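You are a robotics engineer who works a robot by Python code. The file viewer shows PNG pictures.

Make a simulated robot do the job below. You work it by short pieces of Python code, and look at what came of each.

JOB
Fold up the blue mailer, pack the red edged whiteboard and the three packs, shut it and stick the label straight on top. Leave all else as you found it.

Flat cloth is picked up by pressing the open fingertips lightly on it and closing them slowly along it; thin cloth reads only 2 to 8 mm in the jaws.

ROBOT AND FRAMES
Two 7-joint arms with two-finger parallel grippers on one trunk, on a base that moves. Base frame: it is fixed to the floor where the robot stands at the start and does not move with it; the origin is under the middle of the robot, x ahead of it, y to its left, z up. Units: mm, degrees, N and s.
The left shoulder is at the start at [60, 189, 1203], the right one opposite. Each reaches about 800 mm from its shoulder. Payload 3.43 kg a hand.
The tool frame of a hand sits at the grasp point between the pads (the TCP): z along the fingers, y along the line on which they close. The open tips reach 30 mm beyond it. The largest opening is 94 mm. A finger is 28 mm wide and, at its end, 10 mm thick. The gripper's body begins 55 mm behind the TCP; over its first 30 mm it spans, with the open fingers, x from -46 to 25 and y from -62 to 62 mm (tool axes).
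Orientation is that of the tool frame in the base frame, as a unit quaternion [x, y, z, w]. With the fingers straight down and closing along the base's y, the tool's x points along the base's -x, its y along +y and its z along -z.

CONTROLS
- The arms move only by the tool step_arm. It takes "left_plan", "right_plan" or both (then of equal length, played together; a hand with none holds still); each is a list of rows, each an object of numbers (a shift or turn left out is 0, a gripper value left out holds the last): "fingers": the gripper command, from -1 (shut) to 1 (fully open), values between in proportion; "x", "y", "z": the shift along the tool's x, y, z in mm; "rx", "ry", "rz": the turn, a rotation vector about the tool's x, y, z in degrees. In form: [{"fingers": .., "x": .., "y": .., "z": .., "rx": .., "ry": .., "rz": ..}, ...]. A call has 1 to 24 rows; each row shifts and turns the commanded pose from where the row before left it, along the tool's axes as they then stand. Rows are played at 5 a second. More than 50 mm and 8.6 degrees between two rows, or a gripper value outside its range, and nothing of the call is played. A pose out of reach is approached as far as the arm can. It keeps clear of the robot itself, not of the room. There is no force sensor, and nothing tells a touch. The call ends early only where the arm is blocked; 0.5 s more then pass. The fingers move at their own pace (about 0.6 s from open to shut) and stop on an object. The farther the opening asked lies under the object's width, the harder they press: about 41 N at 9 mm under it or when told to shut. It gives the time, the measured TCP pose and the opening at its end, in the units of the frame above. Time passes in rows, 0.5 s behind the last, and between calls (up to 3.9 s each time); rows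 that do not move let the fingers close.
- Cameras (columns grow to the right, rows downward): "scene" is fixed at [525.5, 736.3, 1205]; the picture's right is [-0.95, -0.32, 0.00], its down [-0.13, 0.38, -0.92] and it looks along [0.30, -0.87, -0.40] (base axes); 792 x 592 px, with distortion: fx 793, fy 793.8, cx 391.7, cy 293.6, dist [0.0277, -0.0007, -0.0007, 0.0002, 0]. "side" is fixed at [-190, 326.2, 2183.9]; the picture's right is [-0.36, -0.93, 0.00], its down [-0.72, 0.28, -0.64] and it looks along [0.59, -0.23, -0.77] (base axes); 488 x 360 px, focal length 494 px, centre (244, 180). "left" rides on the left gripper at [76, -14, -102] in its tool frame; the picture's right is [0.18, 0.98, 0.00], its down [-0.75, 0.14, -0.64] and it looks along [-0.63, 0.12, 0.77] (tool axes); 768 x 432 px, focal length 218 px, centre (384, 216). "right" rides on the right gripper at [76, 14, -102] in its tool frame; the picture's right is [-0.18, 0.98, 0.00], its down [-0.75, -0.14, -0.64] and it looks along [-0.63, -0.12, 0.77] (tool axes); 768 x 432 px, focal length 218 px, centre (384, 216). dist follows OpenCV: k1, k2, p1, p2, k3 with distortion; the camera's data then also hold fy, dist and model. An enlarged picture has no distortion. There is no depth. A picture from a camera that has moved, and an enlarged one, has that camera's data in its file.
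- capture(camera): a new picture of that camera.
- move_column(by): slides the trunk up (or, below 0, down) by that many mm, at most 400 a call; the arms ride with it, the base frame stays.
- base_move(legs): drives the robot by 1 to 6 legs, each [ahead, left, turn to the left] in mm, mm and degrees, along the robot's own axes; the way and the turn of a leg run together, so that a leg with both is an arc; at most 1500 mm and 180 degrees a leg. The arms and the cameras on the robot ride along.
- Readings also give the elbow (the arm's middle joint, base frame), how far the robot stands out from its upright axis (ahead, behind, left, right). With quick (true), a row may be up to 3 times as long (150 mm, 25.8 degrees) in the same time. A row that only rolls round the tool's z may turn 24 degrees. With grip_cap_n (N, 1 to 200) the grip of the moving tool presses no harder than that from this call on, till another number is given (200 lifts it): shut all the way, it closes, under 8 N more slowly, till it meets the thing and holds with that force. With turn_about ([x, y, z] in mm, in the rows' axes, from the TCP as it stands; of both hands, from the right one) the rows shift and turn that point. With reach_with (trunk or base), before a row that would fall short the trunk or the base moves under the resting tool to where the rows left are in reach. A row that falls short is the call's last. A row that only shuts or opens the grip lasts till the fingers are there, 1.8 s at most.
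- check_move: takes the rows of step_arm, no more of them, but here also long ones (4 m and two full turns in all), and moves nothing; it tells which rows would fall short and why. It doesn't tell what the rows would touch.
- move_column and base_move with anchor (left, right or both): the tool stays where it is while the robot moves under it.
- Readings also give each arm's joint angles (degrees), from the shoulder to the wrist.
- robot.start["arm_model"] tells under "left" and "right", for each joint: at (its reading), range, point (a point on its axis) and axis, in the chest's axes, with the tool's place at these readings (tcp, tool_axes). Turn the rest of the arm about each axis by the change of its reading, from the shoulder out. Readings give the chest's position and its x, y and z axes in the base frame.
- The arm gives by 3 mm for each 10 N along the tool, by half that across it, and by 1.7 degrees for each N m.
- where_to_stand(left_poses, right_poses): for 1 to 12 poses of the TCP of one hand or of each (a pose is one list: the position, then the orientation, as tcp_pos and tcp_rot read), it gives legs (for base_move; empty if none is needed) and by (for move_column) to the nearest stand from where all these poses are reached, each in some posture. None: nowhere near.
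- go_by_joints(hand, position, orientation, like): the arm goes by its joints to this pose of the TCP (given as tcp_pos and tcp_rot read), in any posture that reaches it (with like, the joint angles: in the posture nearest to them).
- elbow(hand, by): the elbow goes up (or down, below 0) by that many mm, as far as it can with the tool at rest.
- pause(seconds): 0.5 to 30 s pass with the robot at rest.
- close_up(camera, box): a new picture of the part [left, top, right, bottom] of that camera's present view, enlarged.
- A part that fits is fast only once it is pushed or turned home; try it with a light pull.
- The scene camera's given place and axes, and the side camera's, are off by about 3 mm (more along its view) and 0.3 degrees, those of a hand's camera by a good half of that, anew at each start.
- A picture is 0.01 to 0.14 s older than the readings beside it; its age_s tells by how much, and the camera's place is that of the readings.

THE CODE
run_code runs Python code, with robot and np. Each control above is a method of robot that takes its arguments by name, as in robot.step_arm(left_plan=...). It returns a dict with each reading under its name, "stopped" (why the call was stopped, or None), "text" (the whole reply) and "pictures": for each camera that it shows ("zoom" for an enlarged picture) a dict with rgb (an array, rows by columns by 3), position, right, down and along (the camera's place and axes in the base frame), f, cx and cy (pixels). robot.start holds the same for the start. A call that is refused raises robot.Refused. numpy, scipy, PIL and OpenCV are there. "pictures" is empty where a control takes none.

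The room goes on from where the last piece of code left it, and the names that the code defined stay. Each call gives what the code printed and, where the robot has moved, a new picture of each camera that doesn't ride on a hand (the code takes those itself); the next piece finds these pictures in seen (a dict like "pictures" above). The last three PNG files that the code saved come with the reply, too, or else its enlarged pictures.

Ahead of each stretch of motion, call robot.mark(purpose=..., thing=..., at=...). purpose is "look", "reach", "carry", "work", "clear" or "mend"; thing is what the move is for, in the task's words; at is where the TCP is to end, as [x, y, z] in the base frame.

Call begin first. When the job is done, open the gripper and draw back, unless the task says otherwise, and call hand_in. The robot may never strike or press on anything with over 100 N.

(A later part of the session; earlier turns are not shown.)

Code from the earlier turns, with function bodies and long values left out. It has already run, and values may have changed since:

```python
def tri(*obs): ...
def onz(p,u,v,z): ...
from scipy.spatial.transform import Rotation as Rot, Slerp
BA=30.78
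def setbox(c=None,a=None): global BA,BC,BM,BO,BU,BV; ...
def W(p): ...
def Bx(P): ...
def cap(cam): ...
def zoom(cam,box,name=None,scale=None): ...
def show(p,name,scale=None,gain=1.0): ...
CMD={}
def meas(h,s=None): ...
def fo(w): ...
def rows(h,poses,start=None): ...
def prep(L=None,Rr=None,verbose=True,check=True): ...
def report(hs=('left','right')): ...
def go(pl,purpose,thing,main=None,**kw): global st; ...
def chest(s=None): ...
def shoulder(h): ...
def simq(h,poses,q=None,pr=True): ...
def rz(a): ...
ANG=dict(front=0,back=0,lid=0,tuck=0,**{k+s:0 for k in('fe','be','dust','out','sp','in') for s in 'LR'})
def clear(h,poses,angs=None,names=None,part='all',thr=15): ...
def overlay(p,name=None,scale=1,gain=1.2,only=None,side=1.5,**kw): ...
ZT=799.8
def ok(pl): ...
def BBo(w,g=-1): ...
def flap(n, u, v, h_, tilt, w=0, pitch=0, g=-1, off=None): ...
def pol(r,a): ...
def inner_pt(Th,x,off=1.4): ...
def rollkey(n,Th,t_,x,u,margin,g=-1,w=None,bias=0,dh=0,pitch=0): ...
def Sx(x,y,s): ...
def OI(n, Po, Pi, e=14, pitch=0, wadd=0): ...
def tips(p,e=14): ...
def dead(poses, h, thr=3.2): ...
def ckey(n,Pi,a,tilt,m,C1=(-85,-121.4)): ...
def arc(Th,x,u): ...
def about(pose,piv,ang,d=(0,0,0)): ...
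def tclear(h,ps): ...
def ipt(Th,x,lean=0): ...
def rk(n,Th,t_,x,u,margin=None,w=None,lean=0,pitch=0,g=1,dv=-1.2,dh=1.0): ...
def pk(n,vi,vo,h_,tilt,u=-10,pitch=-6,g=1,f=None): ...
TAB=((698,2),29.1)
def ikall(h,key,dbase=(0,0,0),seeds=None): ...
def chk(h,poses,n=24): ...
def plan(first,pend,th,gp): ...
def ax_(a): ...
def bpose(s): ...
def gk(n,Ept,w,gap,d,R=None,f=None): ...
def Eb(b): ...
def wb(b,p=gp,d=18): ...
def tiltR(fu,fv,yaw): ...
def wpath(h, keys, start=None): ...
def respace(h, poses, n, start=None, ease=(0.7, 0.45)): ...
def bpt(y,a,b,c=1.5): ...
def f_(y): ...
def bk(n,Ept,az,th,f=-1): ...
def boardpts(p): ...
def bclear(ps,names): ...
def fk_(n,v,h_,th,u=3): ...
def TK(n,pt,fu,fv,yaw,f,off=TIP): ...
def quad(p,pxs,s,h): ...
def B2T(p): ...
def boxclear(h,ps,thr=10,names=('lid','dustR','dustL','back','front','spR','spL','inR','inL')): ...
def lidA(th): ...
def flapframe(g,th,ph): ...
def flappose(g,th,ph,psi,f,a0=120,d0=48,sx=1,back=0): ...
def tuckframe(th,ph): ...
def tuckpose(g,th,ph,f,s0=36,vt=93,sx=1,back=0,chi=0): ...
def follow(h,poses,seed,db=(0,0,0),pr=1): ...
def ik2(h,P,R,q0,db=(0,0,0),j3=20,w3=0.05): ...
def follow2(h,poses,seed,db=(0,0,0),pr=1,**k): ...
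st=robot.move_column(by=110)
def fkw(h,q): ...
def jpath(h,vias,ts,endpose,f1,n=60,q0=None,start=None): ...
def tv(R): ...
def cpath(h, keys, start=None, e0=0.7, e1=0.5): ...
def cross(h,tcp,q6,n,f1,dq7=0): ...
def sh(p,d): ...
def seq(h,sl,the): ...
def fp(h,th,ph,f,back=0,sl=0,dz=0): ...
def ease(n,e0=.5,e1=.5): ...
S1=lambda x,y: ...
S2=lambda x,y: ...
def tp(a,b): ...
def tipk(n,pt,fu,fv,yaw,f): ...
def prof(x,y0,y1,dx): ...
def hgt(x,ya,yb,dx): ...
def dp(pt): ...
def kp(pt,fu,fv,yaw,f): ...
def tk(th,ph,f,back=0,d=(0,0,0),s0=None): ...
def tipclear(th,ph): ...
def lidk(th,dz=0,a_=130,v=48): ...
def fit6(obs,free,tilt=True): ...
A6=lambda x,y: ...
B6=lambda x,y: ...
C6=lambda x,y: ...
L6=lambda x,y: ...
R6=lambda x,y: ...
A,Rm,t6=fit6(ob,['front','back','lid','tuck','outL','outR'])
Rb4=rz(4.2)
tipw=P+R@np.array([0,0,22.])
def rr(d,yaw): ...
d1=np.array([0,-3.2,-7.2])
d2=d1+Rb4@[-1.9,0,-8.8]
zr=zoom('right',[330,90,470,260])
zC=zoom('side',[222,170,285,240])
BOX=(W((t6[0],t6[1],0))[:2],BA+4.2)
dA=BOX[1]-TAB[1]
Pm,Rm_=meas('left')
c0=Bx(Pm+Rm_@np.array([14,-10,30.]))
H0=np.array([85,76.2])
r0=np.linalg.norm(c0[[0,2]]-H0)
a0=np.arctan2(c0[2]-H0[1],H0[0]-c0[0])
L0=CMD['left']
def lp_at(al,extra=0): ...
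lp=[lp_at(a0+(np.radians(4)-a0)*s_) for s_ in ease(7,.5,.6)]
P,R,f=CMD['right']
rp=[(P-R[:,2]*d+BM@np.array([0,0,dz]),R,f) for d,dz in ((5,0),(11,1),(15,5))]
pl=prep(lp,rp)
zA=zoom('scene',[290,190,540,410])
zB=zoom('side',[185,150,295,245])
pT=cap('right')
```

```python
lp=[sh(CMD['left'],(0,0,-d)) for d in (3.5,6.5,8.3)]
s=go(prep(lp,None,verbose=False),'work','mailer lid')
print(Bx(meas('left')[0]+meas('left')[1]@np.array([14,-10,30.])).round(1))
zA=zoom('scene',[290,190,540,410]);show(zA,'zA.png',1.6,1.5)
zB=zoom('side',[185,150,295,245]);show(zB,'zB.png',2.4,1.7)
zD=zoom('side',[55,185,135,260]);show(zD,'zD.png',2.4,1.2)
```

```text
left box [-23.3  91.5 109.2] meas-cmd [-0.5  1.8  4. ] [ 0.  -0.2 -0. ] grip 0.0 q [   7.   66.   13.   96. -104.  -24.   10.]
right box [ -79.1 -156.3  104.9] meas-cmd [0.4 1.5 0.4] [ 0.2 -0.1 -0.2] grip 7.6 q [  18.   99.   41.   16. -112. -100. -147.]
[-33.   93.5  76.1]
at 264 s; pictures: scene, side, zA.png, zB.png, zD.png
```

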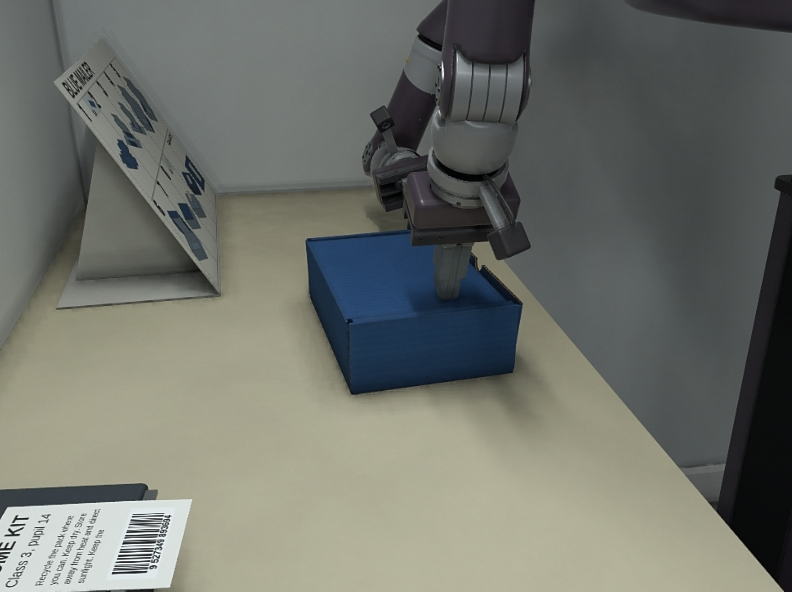

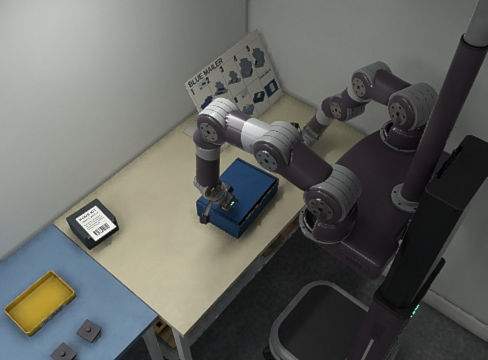

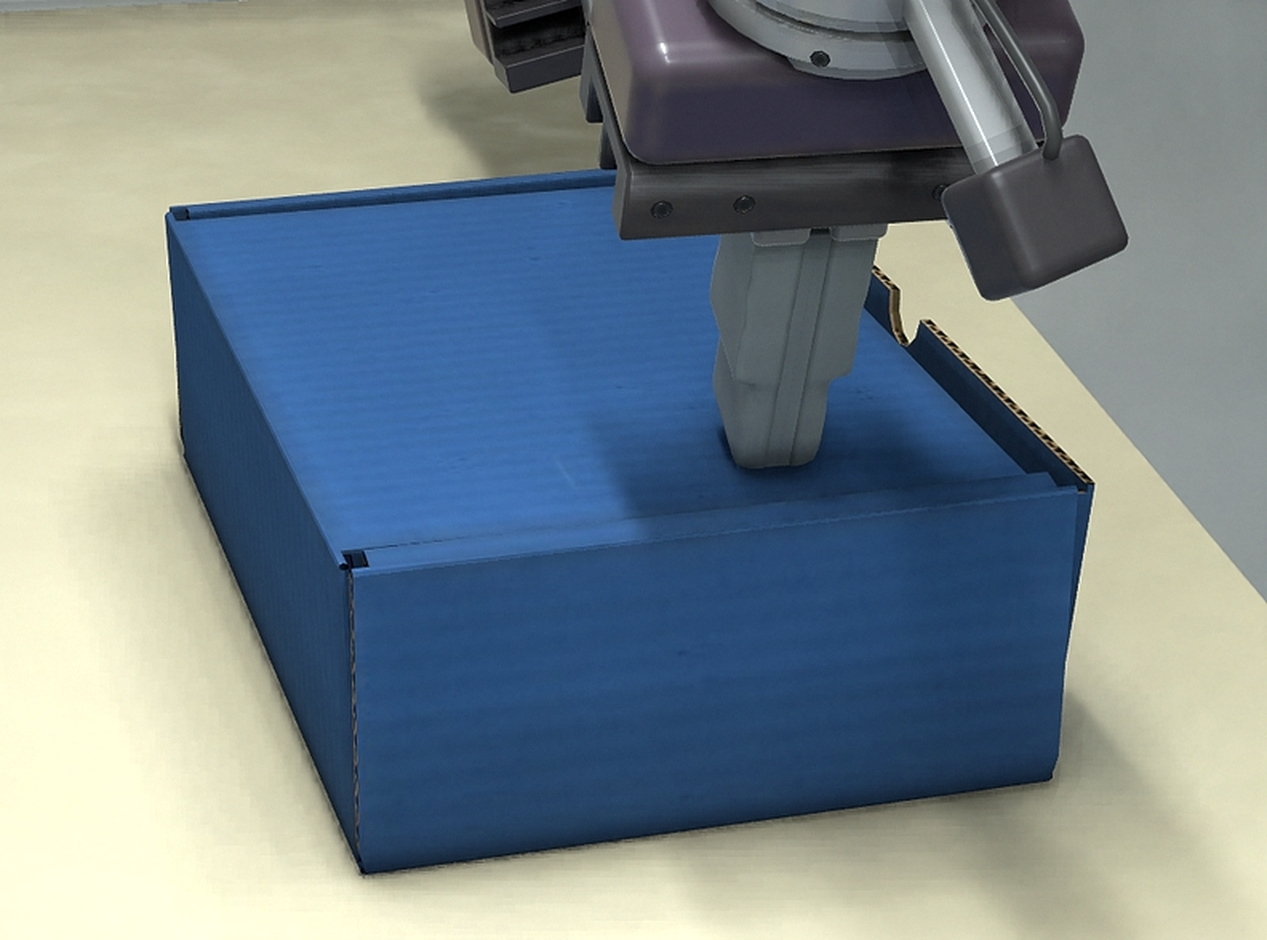

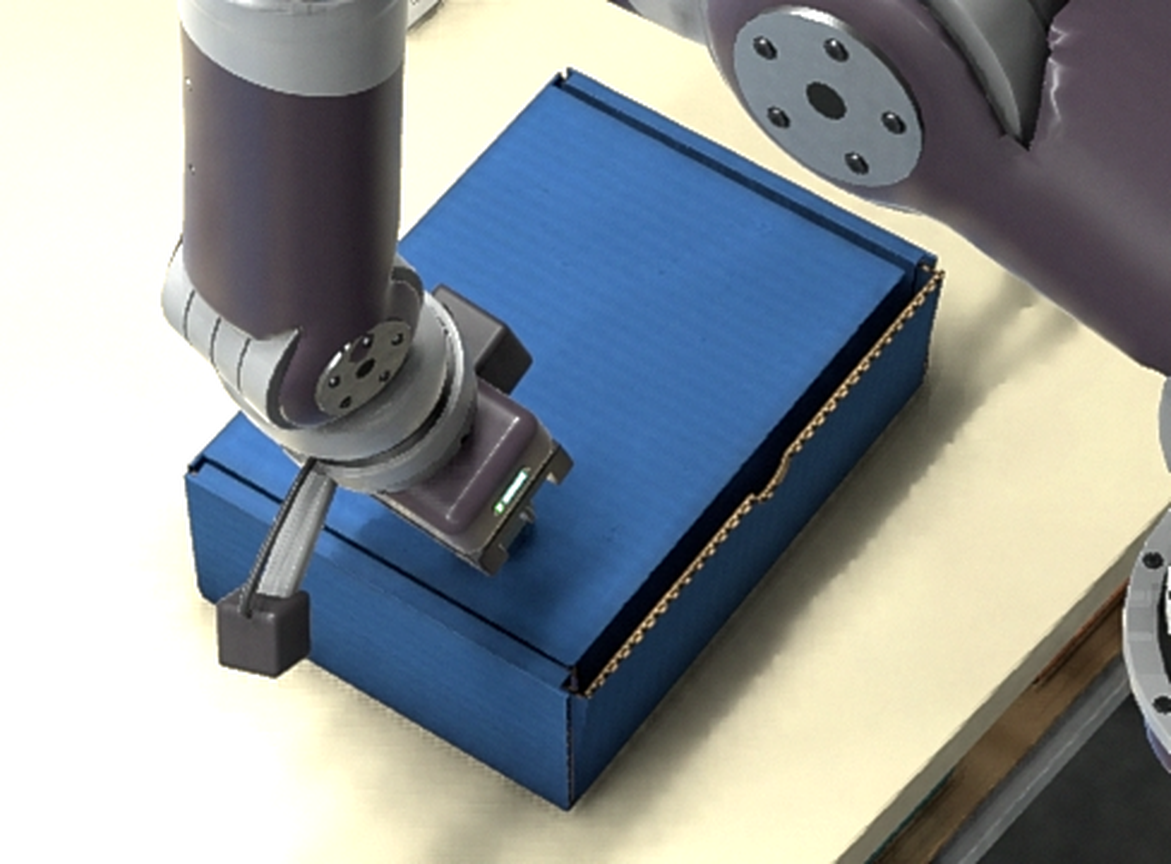

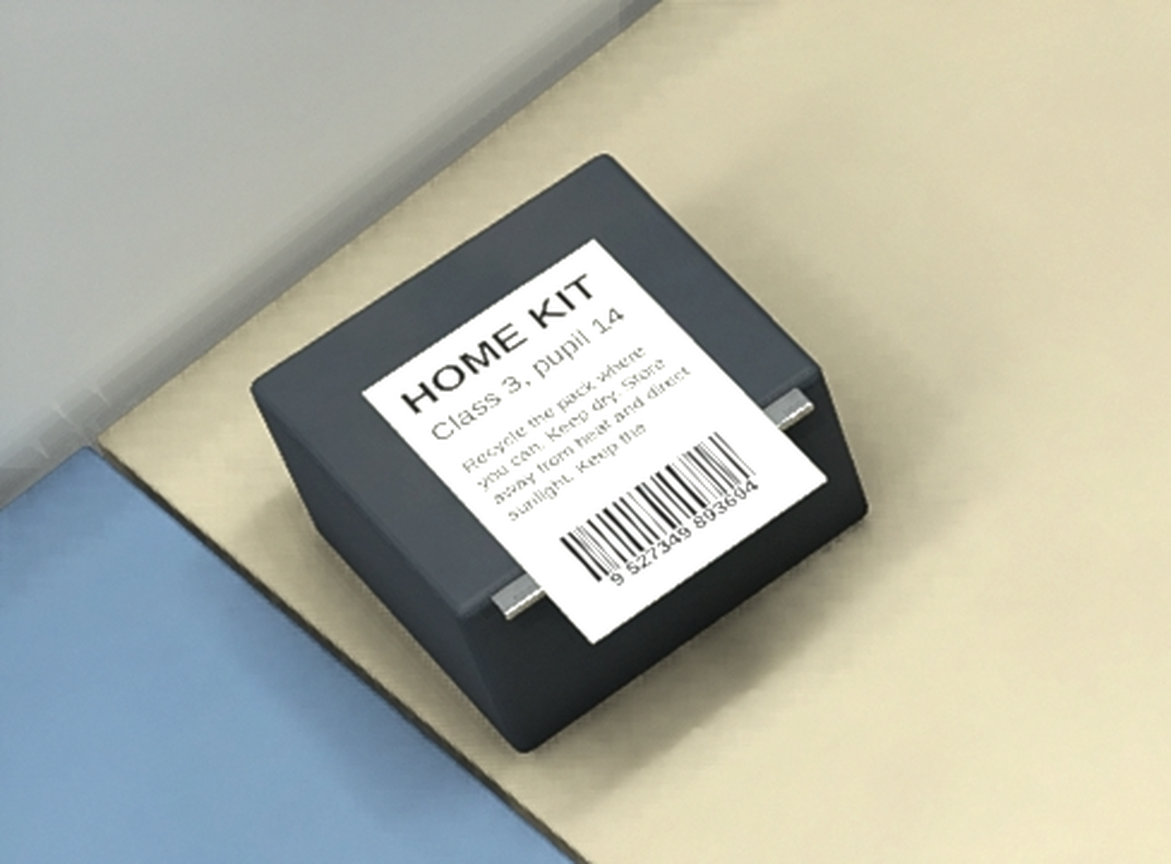

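```python
zE=zoom('scene',[0,440,210,592]);show(zE,'zE.png',1.6,1.0)
print(zE['rgb'].shape,zD['rgb'].shape)
setbox(*TAB)
for q in ((827,481),(594,642),(596,239),(362,393)): print([Bx(onz(zD,*Sx(*q,2.4),ZT+h)).round(1).tolist() for h in (80,90,100)])
setbox(*BOX)
```

```text
(588, 792, 3) (360, 488, 3)
[[256.0, 290.8, 80.0], [249.3, 294.1, 90.0], [242.5, 297.4, 100.0]]
[[264.7, 365.6, 80.0], [257.9, 368.4, 90.0], [251.1, 371.0, 100.0]]
[[369.9, 277.3, 80.0], [362.4, 280.7, 90.0], [354.8, 284.0, 100.0]]
[[378.6, 353.5, 80.0], [370.9, 356.3, 90.0], [363.3, 359.0, 100.0]]
at 264 s; pictures: zE.png
```

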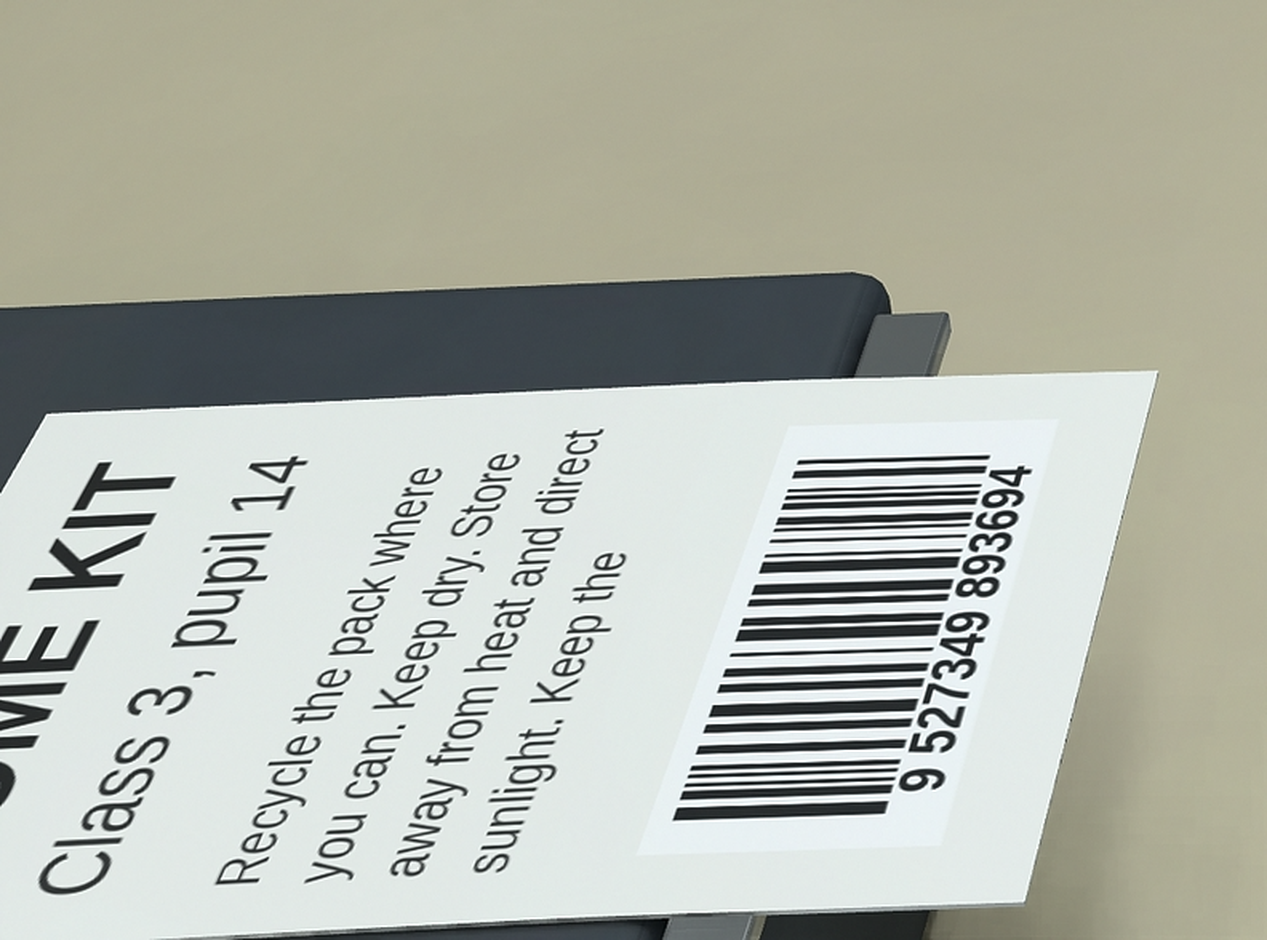

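```python
setbox(*TAB)
LB={}
for n,a_,b_ in (('nearR',(827,481),(1158,371)),('nearL',(594,642),(1026,902)),('farR',(596,239),(46,413)),('lipR',(813,400),(948,313))):
    X,e=tri((zD,*Sx(*a_,2.4)),(zE,*Sx(*b_,1.6)));LB[n]=Bx(X);print(n,Bx(X).round(1),e)
hL=np.mean([LB[k][2] for k in ('nearR','nearL','farR')])
print('farL',Bx(onz(zD,*Sx(362,393,2.4),ZT+LB['farR'][2])).round(1))
print('len',np.linalg.norm(LB['farR']-LB['nearR']),'wid',np.linalg.norm(LB['nearL']-LB['nearR']),'yaw',np.degrees(np.arctan2(*(LB['farR']-LB['nearR'])[1::-1])),np.degrees(np.arctan2(*(LB['nearL']-LB['nearR'])[1::-1]))-90)
for n,q,h in (('top nearL',(461,618),hL-2),('top nearR',(822,368),hL-2),('top farL',(251,388),hL-2),('top farR',(606,152),hL-2),('bot nearL',(524,753),0),('bot nearR',(868,512),0),('lipL',(505,617),LB['lipR'][2])): print(n,Bx(onz(zD,*Sx(*q,2.4),ZT+h)).round(1))
print('box in table',Bx(np.r_[BOX[0],ZT]).round(1),dA,'shoulders',shoulder('left').round(0),shoulder('right').round(0))
print(st['robot x, y, heading'],Bx(np.r_[st['robot x, y, heading'][:2],ZT]).round(0),st['stands out'])
setbox(*BOX)
```

```text
nearR [258.2 289.8  76.2] [0.3, 0.3]
nearL [266.4 365.   76.4] [0.6, 0.6]
farR [372.2 276.2  76.3] [0.5, 0.5]
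lipR [281.6 274.3  75.6] [0.9, 0.9]
farL [381.4 352.5  76.3]
len 114.80161148694728 wid 75.64714138683632 yaw -6.779587618976214 -6.229605987737955
top nearL [302.5 382.   74.3]
top nearR [290.  264.3  74.3]
top farL [408.3 370.6  74.3]
top farR [396.5 253.1  74.3]
bot nearL [305.3 380.7   0. ]
bot nearR [292.1 264.4   0. ]
lipL [292.6 374.6  75.6]
box in table [ 53.6 -72.    0. ] 5.033277140670968 shoulders [-340.   63.  510.] [-347. -315.  509.]
[406.7, -303.8, 28.1] [-403. -126.    0.] [472.0, 255.0, 289.0, 347.0]
at 264 s; pictures: none, as the robot has not moved
```

```python
setbox(*TAB)
LY=-6.5;LE=W(((LB['nearR']+LB['nearL'])/2));LYW=TAB[1]+LY
setbox(*BOX)
def lvl(yawW,p=0,roll=0):
    # level tool in base axes: z along yaw, x to the left, y up; p nose down
    return rz(yawW)@Rot.from_euler('y',p,degrees=True).as_matrix()@Rot.from_euler('x',roll,degrees=True).as_matrix()@np.array([[0,0,1.],[1,0,0],[0,1,0]])
INS=22.5
def pick(back=0,f=-1,dz=0,p=0):
    R=lvl(LYW,p);d=lvl(LYW)[:,2];return (LE+d*(INS-back)+[0,0,dz]-30*R[:,2],R,f)
def place(p=9,dz=0,back=0,f=-1):
    R=lvl(BA,p);far=W((3+57.4,0,78+dz));return (far-(114.8-INS+30)*R[:,2]-BU*back,R,f)
rpress=kp((50,-13,84),0,35,-90,-1)
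def q7(p): return [float(x) for x in np.r_[p[0],Rot.from_matrix(p[1]).as_quat()]]
print(robot.where_to_stand(left_poses=[q7(p) for p in (pick(),pick(40),place(),place(back=30))],right_poses=[q7(rpress)])['text'])
hd=np.radians(28.1);FW=np.array([np.cos(hd),np.sin(hd),0]);LF=np.array([-np.sin(hd),np.cos(hd),0])
for da,dl,T in ((0,0,-150),(0,0,-200),(-40,40,-190),(-60,60,-200),(-50,100,-160),(-30,60,-150)):
    d=da*FW+dl*LF+[0,0,T];m=lambda p:(p[0]-d,p[1],p[2])
    L=[m(kp((-20,150,150),35,-15,-90,0)),m(kp((60,280,110),70,-8,-95,0)),m(pick(40)),m(pick()),m(pick(20,dz=30)),m(sh(place(dz=50),(60,180,0))),m(place(dz=30)),m(place()),m(place(back=30)),m(place(back=30,dz=20))]
    t_=robot.check_move(left_plan=rows('left',L))['text'];print((da,dl,T),t_[:200])
    o=follow2('left',[(p[0],p[1],0) for p in L],st['left_joint angles'],pr=0,j3=15);print('    pick',o[3].round(0),'place',o[7].round(0))
```

```text
legs: [[75.0, 75.0, 0.0]]
by: -400.0
(0, 0, -150) left hand would fall short: row 9, 10 (row 9: the arm would meet the robot's body; short by 28.0 mm and 0.0 degrees; the last pose is in reach with the trunk moved by -150.0 mm; with reach_with the ro
    pick [ 37.  92.  15.  38. -49. -65. -64.   0.] place [-49.  72.  15. 123.  55. -99. -65.   0.]
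(0, 0, -200) left hand would fall short: row 7, 8, 9, 10 (row 7: the arm would meet the robot's body; short by 8.0 mm and 0.0 degrees; the last pose is in reach with the trunk moved by -100.0 mm; with reach_with t
    pick [ 37.  81.  15.  52. -48. -67. -66.   0.] place [-49.  62.  15. 131.  55. -97. -67.   0.]
(-40, 40, -190) every row is in reach
    pick [ 31.  85.  15.  44. -42. -62. -66.   0.] place [-48.  61.  15. 119.  53. -90. -77.   0.]
(-60, 60, -200) every row is in reach
    pick [ 28.  84.  15.  43. -40. -59. -66.   0.] place [-48.  59.  15. 115.  53. -86. -83.   0.]
(-50, 100, -160) every row is in reach
    pick [ 24.  88.  15.  46. -34. -63. -73.   0.] place [-54.  67.  15. 104.  60. -84. -85.   0.]
(-30, 60, -150) every row is in reach
    pick [ 30.  90.  15.  43. -40. -64. -70.   0.] place [-53.  69.  15. 112.  58. -89. -77.   0.]
at 264 s; pictures: scene, side
```

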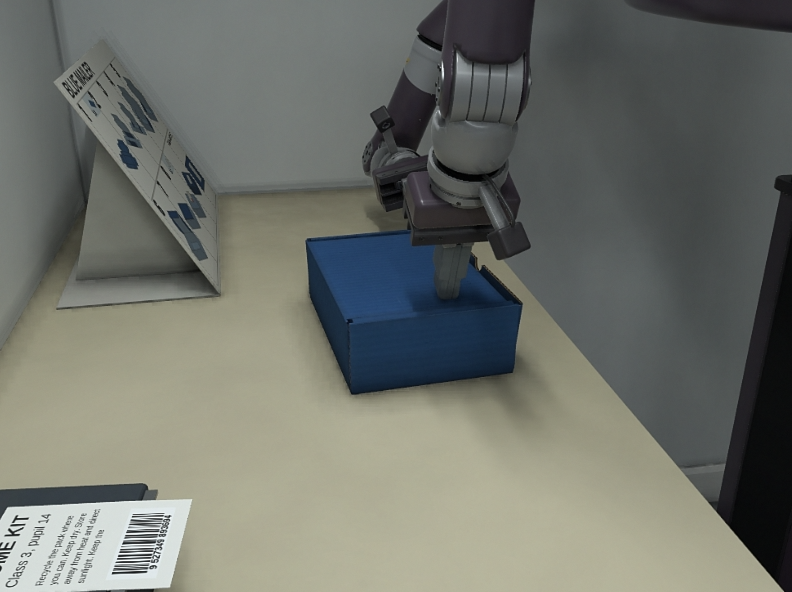

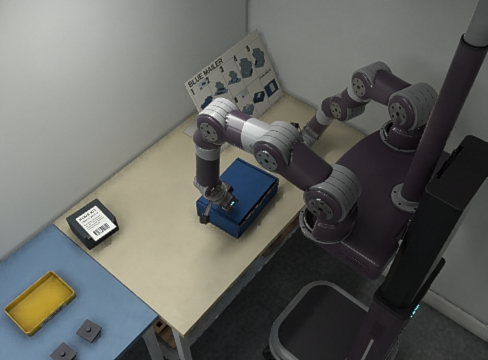

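```python
DB=-40*FW+50*LF;DT=-155
tgtL=pick(55,fo(24));tgtL=(tgtL[0]-DB-[0,0,DT],tgtL[1],tgtL[2])
print(Bx(tgtL[0]).round(0),tv(tgtL[1]).round(1),tv(CMD['left'][1]).round(1),tv(CMD['right'][1]).round(1))
up0=[sh(CMD['left'],(0,0,7)),sh(CMD['left'],(0,1,22))]
lw=cpath('left',[(6,(35,190,185),(36,-20,-94),fo(8)),(8,tgtL)],up0[-1],e0=.8)
lw=up0+dead([up0[-1]]+respace('left',lw,15,start=up0[-1],ease=(.8,.45)),'left')[1:]
wR=kp((42,-72,128),6,38,-90,-1);wR=(wR[0]-DB,wR[1],fo(7.6))
rw=cpath('right',[(4,kp((-60,-140,128),0,80,-99,fo(7.6))),(10,wR)]);rw=respace('right',rw,17)
pl=prep(lw,rw)
AN=dict(lid=lidA(90.3),tuck=88,dustL=89,dustR=89);ANG.update(AN)
for h in pl:
    clear(h,pl[h],None,['lid','spR','spL','front'],thr=14);print(np.array(simq(h,pl[h],pr=False))[::3].round(0))
print([tips(p,0)[0].round(0).tolist() for p in lw[::3]]);print([tips(p,0)[0].round(0).tolist() for p in rw[::3]])
for T in (0,-80,-155):
    print(ik2('right',wR[0]+DB,wR[1],[10,70,20,70,-120,-50,-120],db=BM.T@DB+[0,0,T])[0].round(0),ik2('right',*kp((50,-13,84),6,38,-90,-1)[:2],[10,70,20,70,-120,-50,-120],db=BM.T@DB+[0,0,T])[0].round(0))
```

```text
[216. 338. 231.] [  88.2  -18.  -101.5] [ -1.7 -22.9 -94.2] [   0.    90.  -101.1]
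rows 17 hand gap min 204 at 0
left max step 31.0 mm 6.5 deg lowest body h 153
right max step 14.1 mm 3.4 deg lowest body h 66
every row is in reach
0 tip [-24.  78.  85.] {'lid': 2.1}
[[   6.   67.   13.   96. -104.  -24.   11.]
 [  11.   52.   29.   96.  -79.  -23.  -19.]
 [  19.   38.   48.   90.  -52.  -34.  -54.]
 [  28.   40.   53.   81.  -46.  -49.  -68.]
 [  32.   53.   49.   65.  -45.  -61.  -73.]
 [  34.   73.   37.   44.  -44.  -68.  -72.]]
[[  19.   95.   44.   17. -114.  -98. -147.]
 [  18.   79.   54.   21. -117.  -89. -148.]
 [  15.   71.   57.   22. -118.  -80. -146.]
 [  11.   65.   58.   23. -120.  -71. -144.]
 [   6.   62.   57.   23. -123.  -62. -139.]
 [   2.   61.   54.   22. -129.  -55. -133.]]
[[-24.0, 78.0, 85.0], [-1.0, 110.0, 119.0], [36.0, 163.0, 152.0], [90.0, 218.0, 176.0], [164.0, 273.0, 198.0], [234.0, 324.0, 216.0]]
[[-79.0, -131.0, 112.0], [-58.0, -140.0, 130.0], [-29.0, -137.0, 130.0], [4.0, -133.0, 129.0], [37.0, -129.0, 128.0], [68.0, -126.0, 128.0]]
[   2.   71.   20.   58. -122.  -47. -144.] [  -5.   80.   20.   48. -119.  -45. -140.]
[   2.   57.   20.   68. -125.  -49. -141.] [  -5.   65.   20.   62. -120.  -45. -139.]
[   2.   47.   20.   73. -129.  -53. -134.] [  -5.   53.   20.   69. -123.  -47. -134.]
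at 264 s; pictures: scene, side
```

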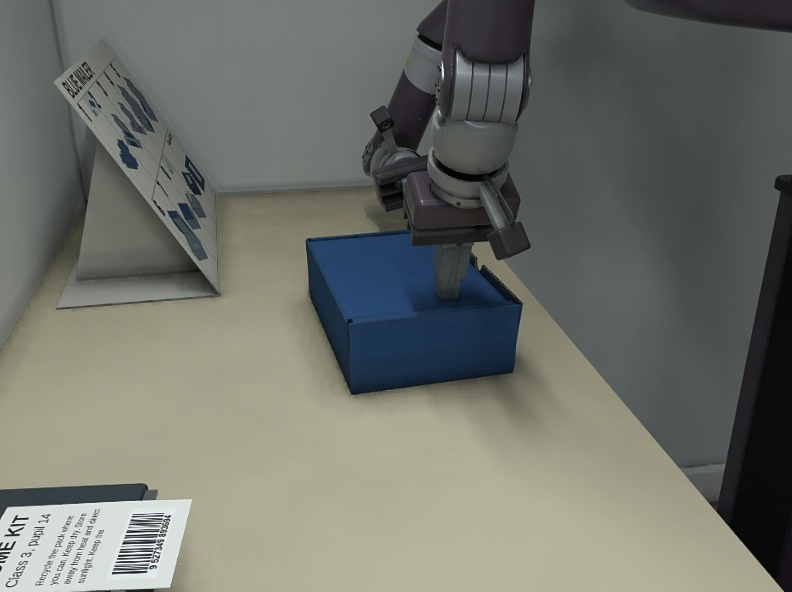

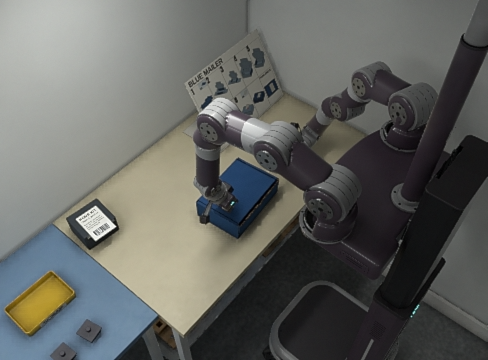

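```python
s=go({h:pl[h][:2] for h in pl},'clear','mailer lid',main='left')
zA=zoom('scene',[290,190,540,410]);show(zA,'zA.png',1.6,1.5)
zB=zoom('side',[185,150,295,245]);show(zB,'zB.png',2.4,1.7)
```

```text
left box [-24.2  91.8 128.7] meas-cmd [-1.4  1.1  1.5] [ 0.2 -0.1  0.1] grip 0.0 q [   7.   63.   13.   99. -105.  -24.   11.]
right box [ -69.2 -164.   123.4] meas-cmd [-0.4  2.4 -0.7] [-0.1 -0.3  0.1] grip 7.6 q [  19.   88.   49.   19. -115.  -95. -148.]
at 265 s; pictures: scene, side, zA.png, zB.png
```

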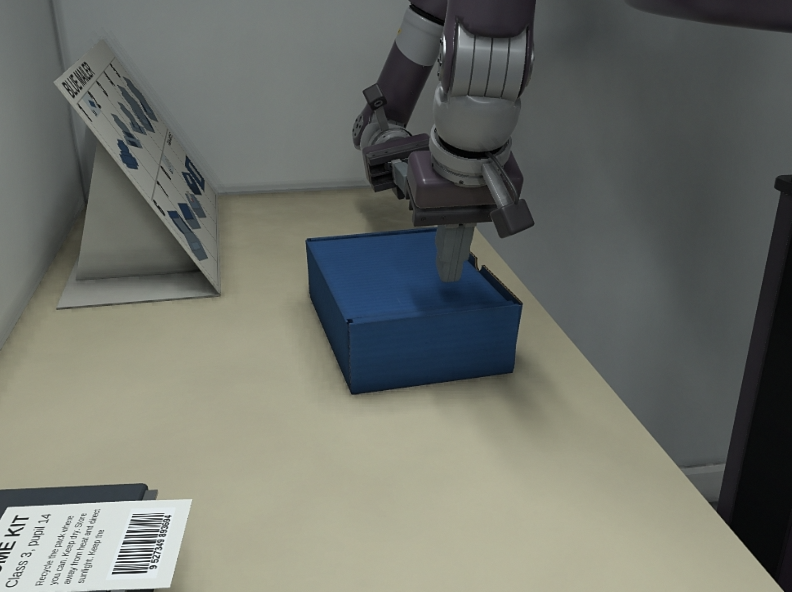

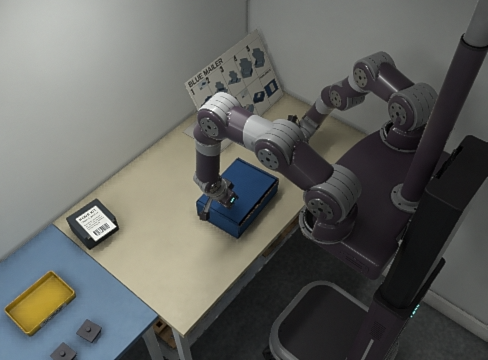

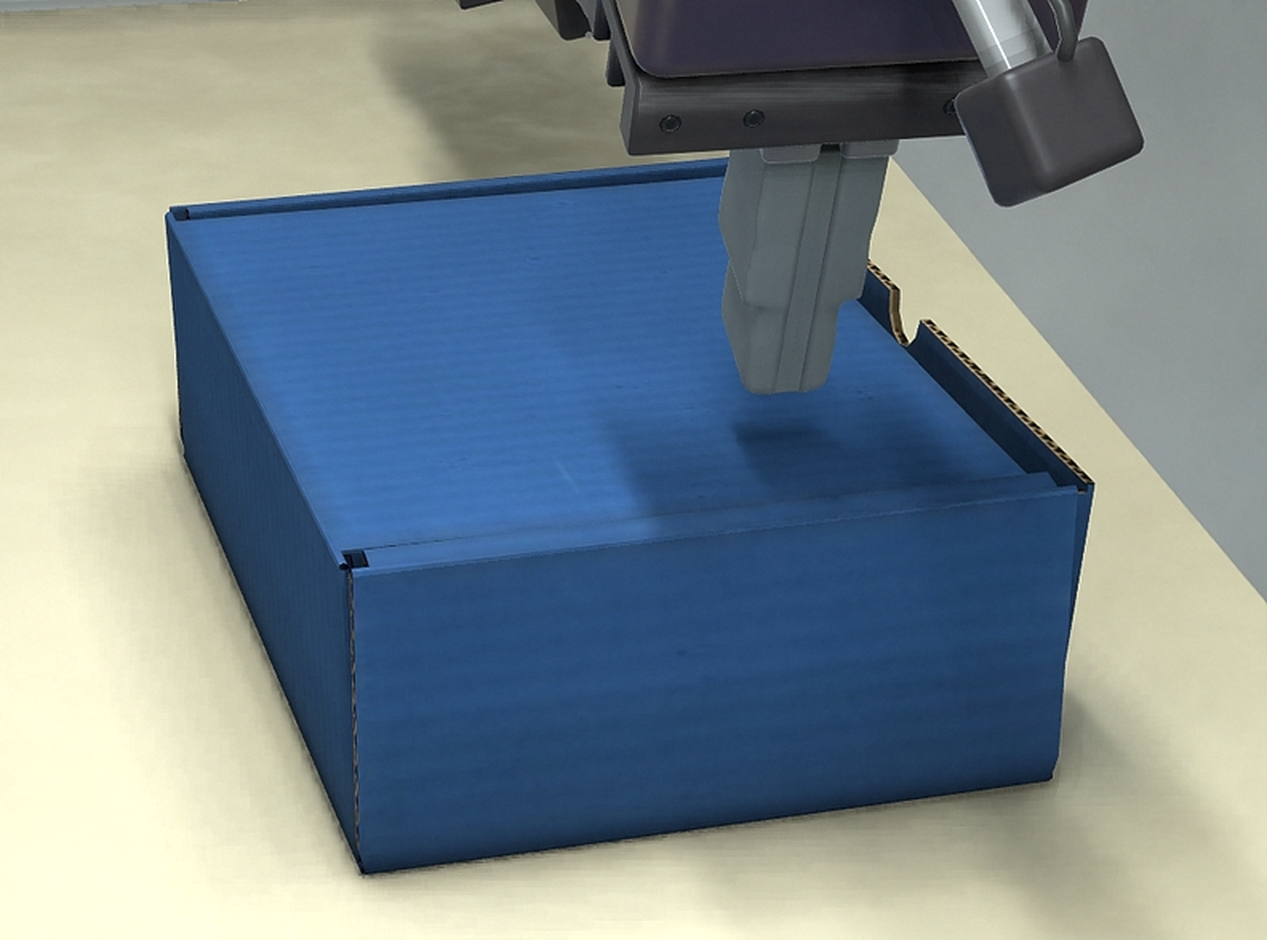

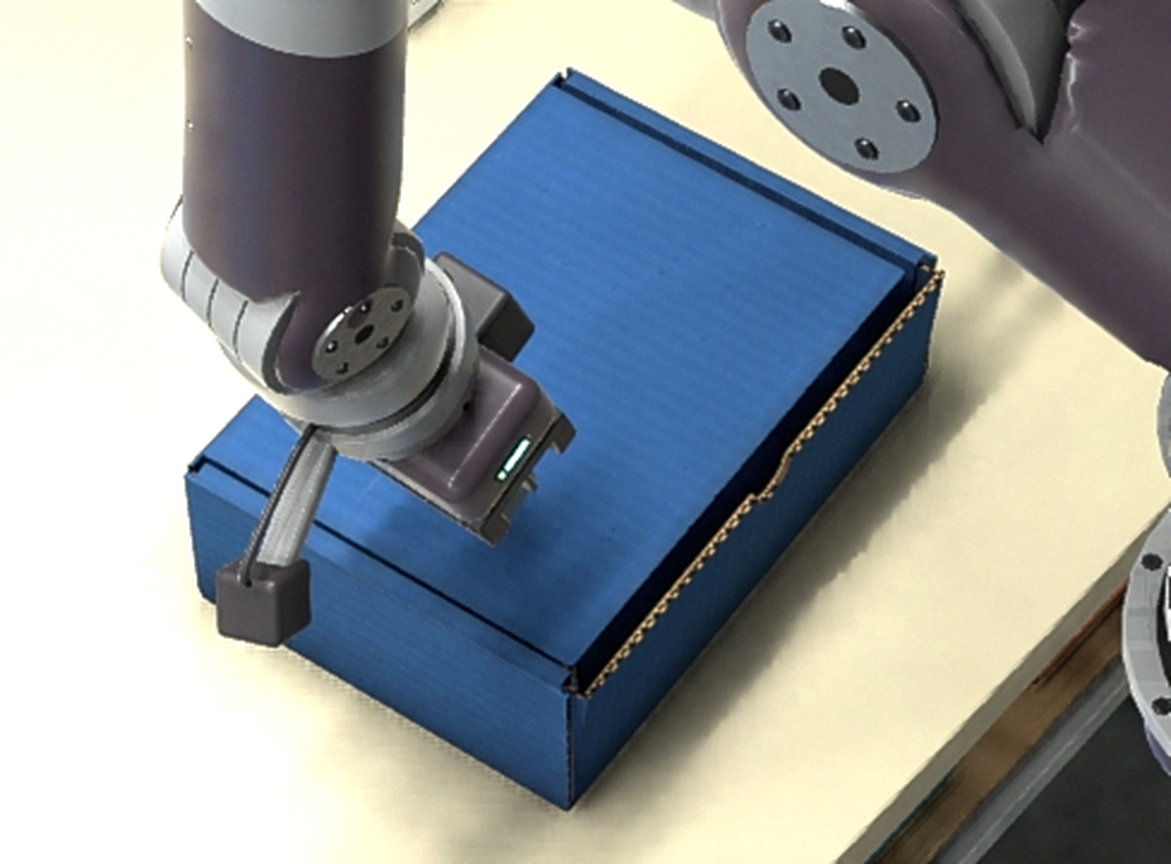

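```python
s=go({h:pl[h][2:] for h in pl},'reach','label',main='left')
if not s:
    off0={h:meas(h)[0]-CMD[h][0] for h in CMD};c0_,A0_=chest()
    robot.mark(purpose='reach',thing='label',at=[float(x) for x in (CMD['left'][0]+DB).round(1)])
    st=robot.base_move(legs=[[-40,50,0]]);print(st['stopped'],st['robot x, y, heading'])
    for h in CMD: P,R=meas(h);CMD[h]=(P-off0[h],R,CMD[h][2])
    report()
    print('left vs pre-pick',(BM.T@(meas('left')[0]-pick(55)[0])).round(1),'right tips',tips(CMD['right'],0))
pR=cap('right');overlay(pR,'ovr.png',1.5,gain=1.2,only=['lid','spR','spL','front'],side=-1.4)
```

```text
left box [215.6 340.6 231.7] meas-cmd [-0.6  2.5  0.4] [-0.2  0.2 -0.2] grip 23.1 q [ 34.  76.  38.  37. -44. -68. -70.]
right box [  76.1 -144.1  152.2] meas-cmd [2.5 0.2 0.7] [0.1 0.  0. ] grip 7.6 q [   2.   61.   53.   23. -130.  -54. -133.]
None [349.4, -278.5, 28.2]
left box [180.9 393.6 231.6] meas-cmd [-0.6  2.5  0.4] [0. 0. 0.] grip 23.1 q [ 34.  76.  38.  37. -44. -68. -70.]
right box [ 39.8 -91.  151.4] meas-cmd [2.5 0.2 0.7] [0. 0. 0.] grip 7.6 q [   2.   61.   53.   23. -130.  -54. -133.]
left vs pre-pick [ -0.8   1.6 155.3] right tips (array([ 36.4, -72.6, 126.9]), array([ 44. , -72.9, 127.6]), 7.6)
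at 271 s; pictures: scene, side, ovr.png
```

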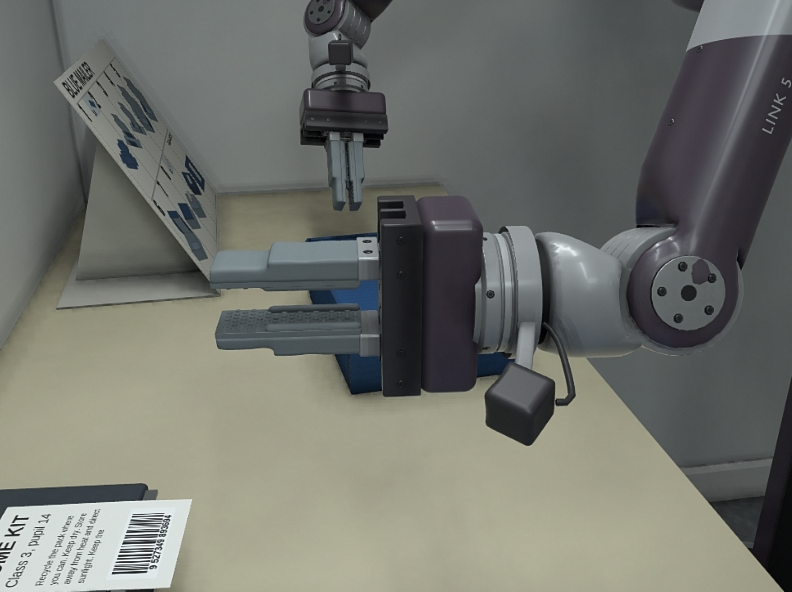

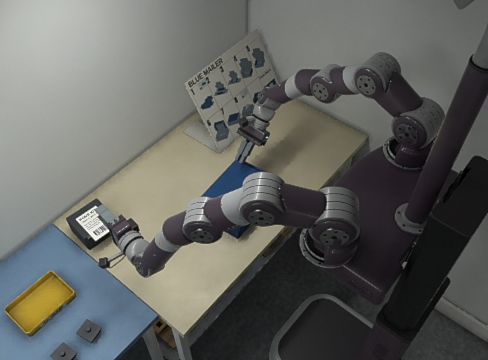

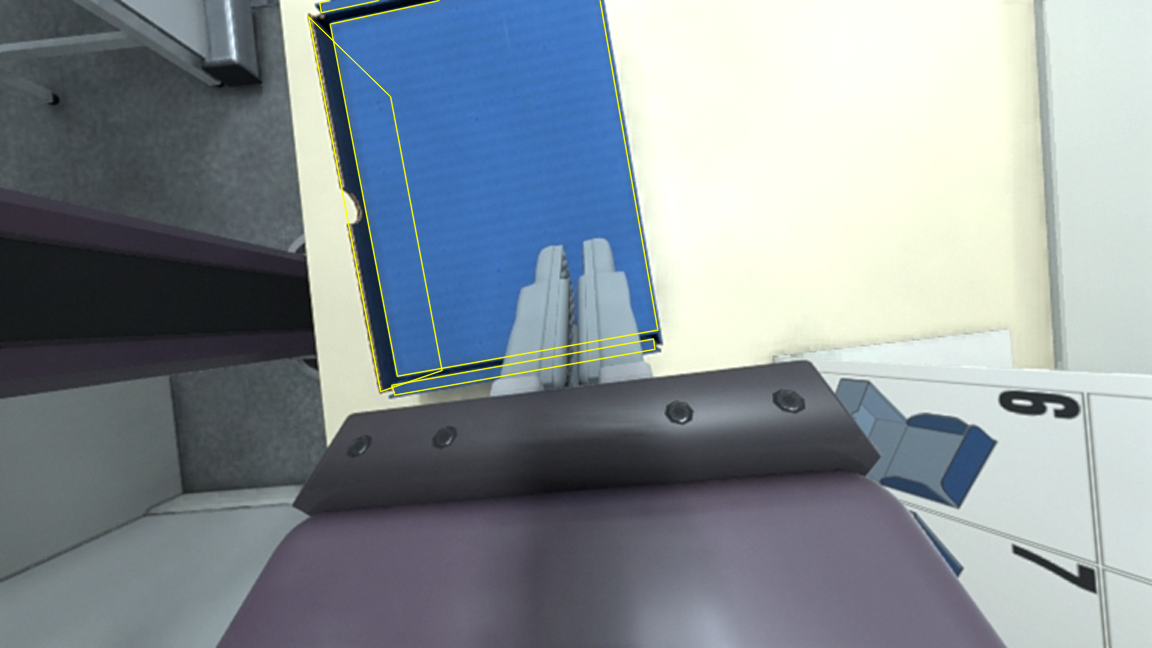

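```python
off0={h:meas(h)[0]-CMD[h][0] for h in CMD}
robot.mark(purpose='reach',thing='label',at=[float(x) for x in pick(55)[0].round(1)])
st=robot.move_column(by=-154,anchor='right');print(st['stopped'],st['text'])
P,R=meas('left');CMD['left']=(P-off0['left'],R,CMD['left'][2])
report()
print('left vs pre-pick',(lvl(LYW).T@(meas('left')[0]-pick(55)[0])).round(1))
pL=cap('left');show(pL,'l.png',1.5,1.1)
zE=zoom('scene',[60,420,420,592]);show(zE,'zE.png',1.6,1.2)
zD=zoom('side',[70,200,170,290]);show(zD,'zD.png',2.4,1.2)
```

```text
None time_s: 273.4
left_tcp_pos: [709.2, 391.7, 991.2]
left_tcp_rot: [0.393, 0.589, 0.586, 0.394]
left_grip_width: 23.1
left_joint angles: [34.5, 80.6, 34.6, 36.0, -43.8, -68.3, -70.4]
left_elbow: [443.7, 169.0, 1215.3]
right_tcp_pos: [863.6, -88.0, 953.4]
right_tcp_rot: [0.442, 0.834, 0.198, -0.264]
right_grip_width: 7.6
right_joint angles: [1.5, 55.1, 56.7, 24.4, -130.3, -54.8, -131.4]
right_elbow: [725.4, -298.1, 1289.0]
right hand out of reach, approached as far as the arm can: row 1
trunk travel left (down, up): [-859.0, 131.0]
robot x, y, heading: [349.6, -278.6, 28.2]
stands out: [666.0, 263.0, 537.0, 262.0]
chest position: [349.7, -277.0, 1286.6]
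chest axes: [[0.8826, 0.47, -0.0024], [-0.4701, 0.8826, -0.0009], [0.0017, 0.0019, 1.0]]
left box [180.9 392.7 191.4] meas-cmd [-0.6  2.5  0.4] [0. 0. 0.] grip 23.1 q [ 34.  81.  35.  36. -44. -68. -70.]
right box [ 39.5 -91.  153.6] meas-cmd [2.2 0.2 2.9] [0. 0. 0.] grip 7.6 q [   2.   55.   57.   24. -130.  -55. -131.]
left vs pre-pick [  0.5 115.1  -1. ]
at 273 s; pictures: scene, side, l.png, zE.png, zD.png
```

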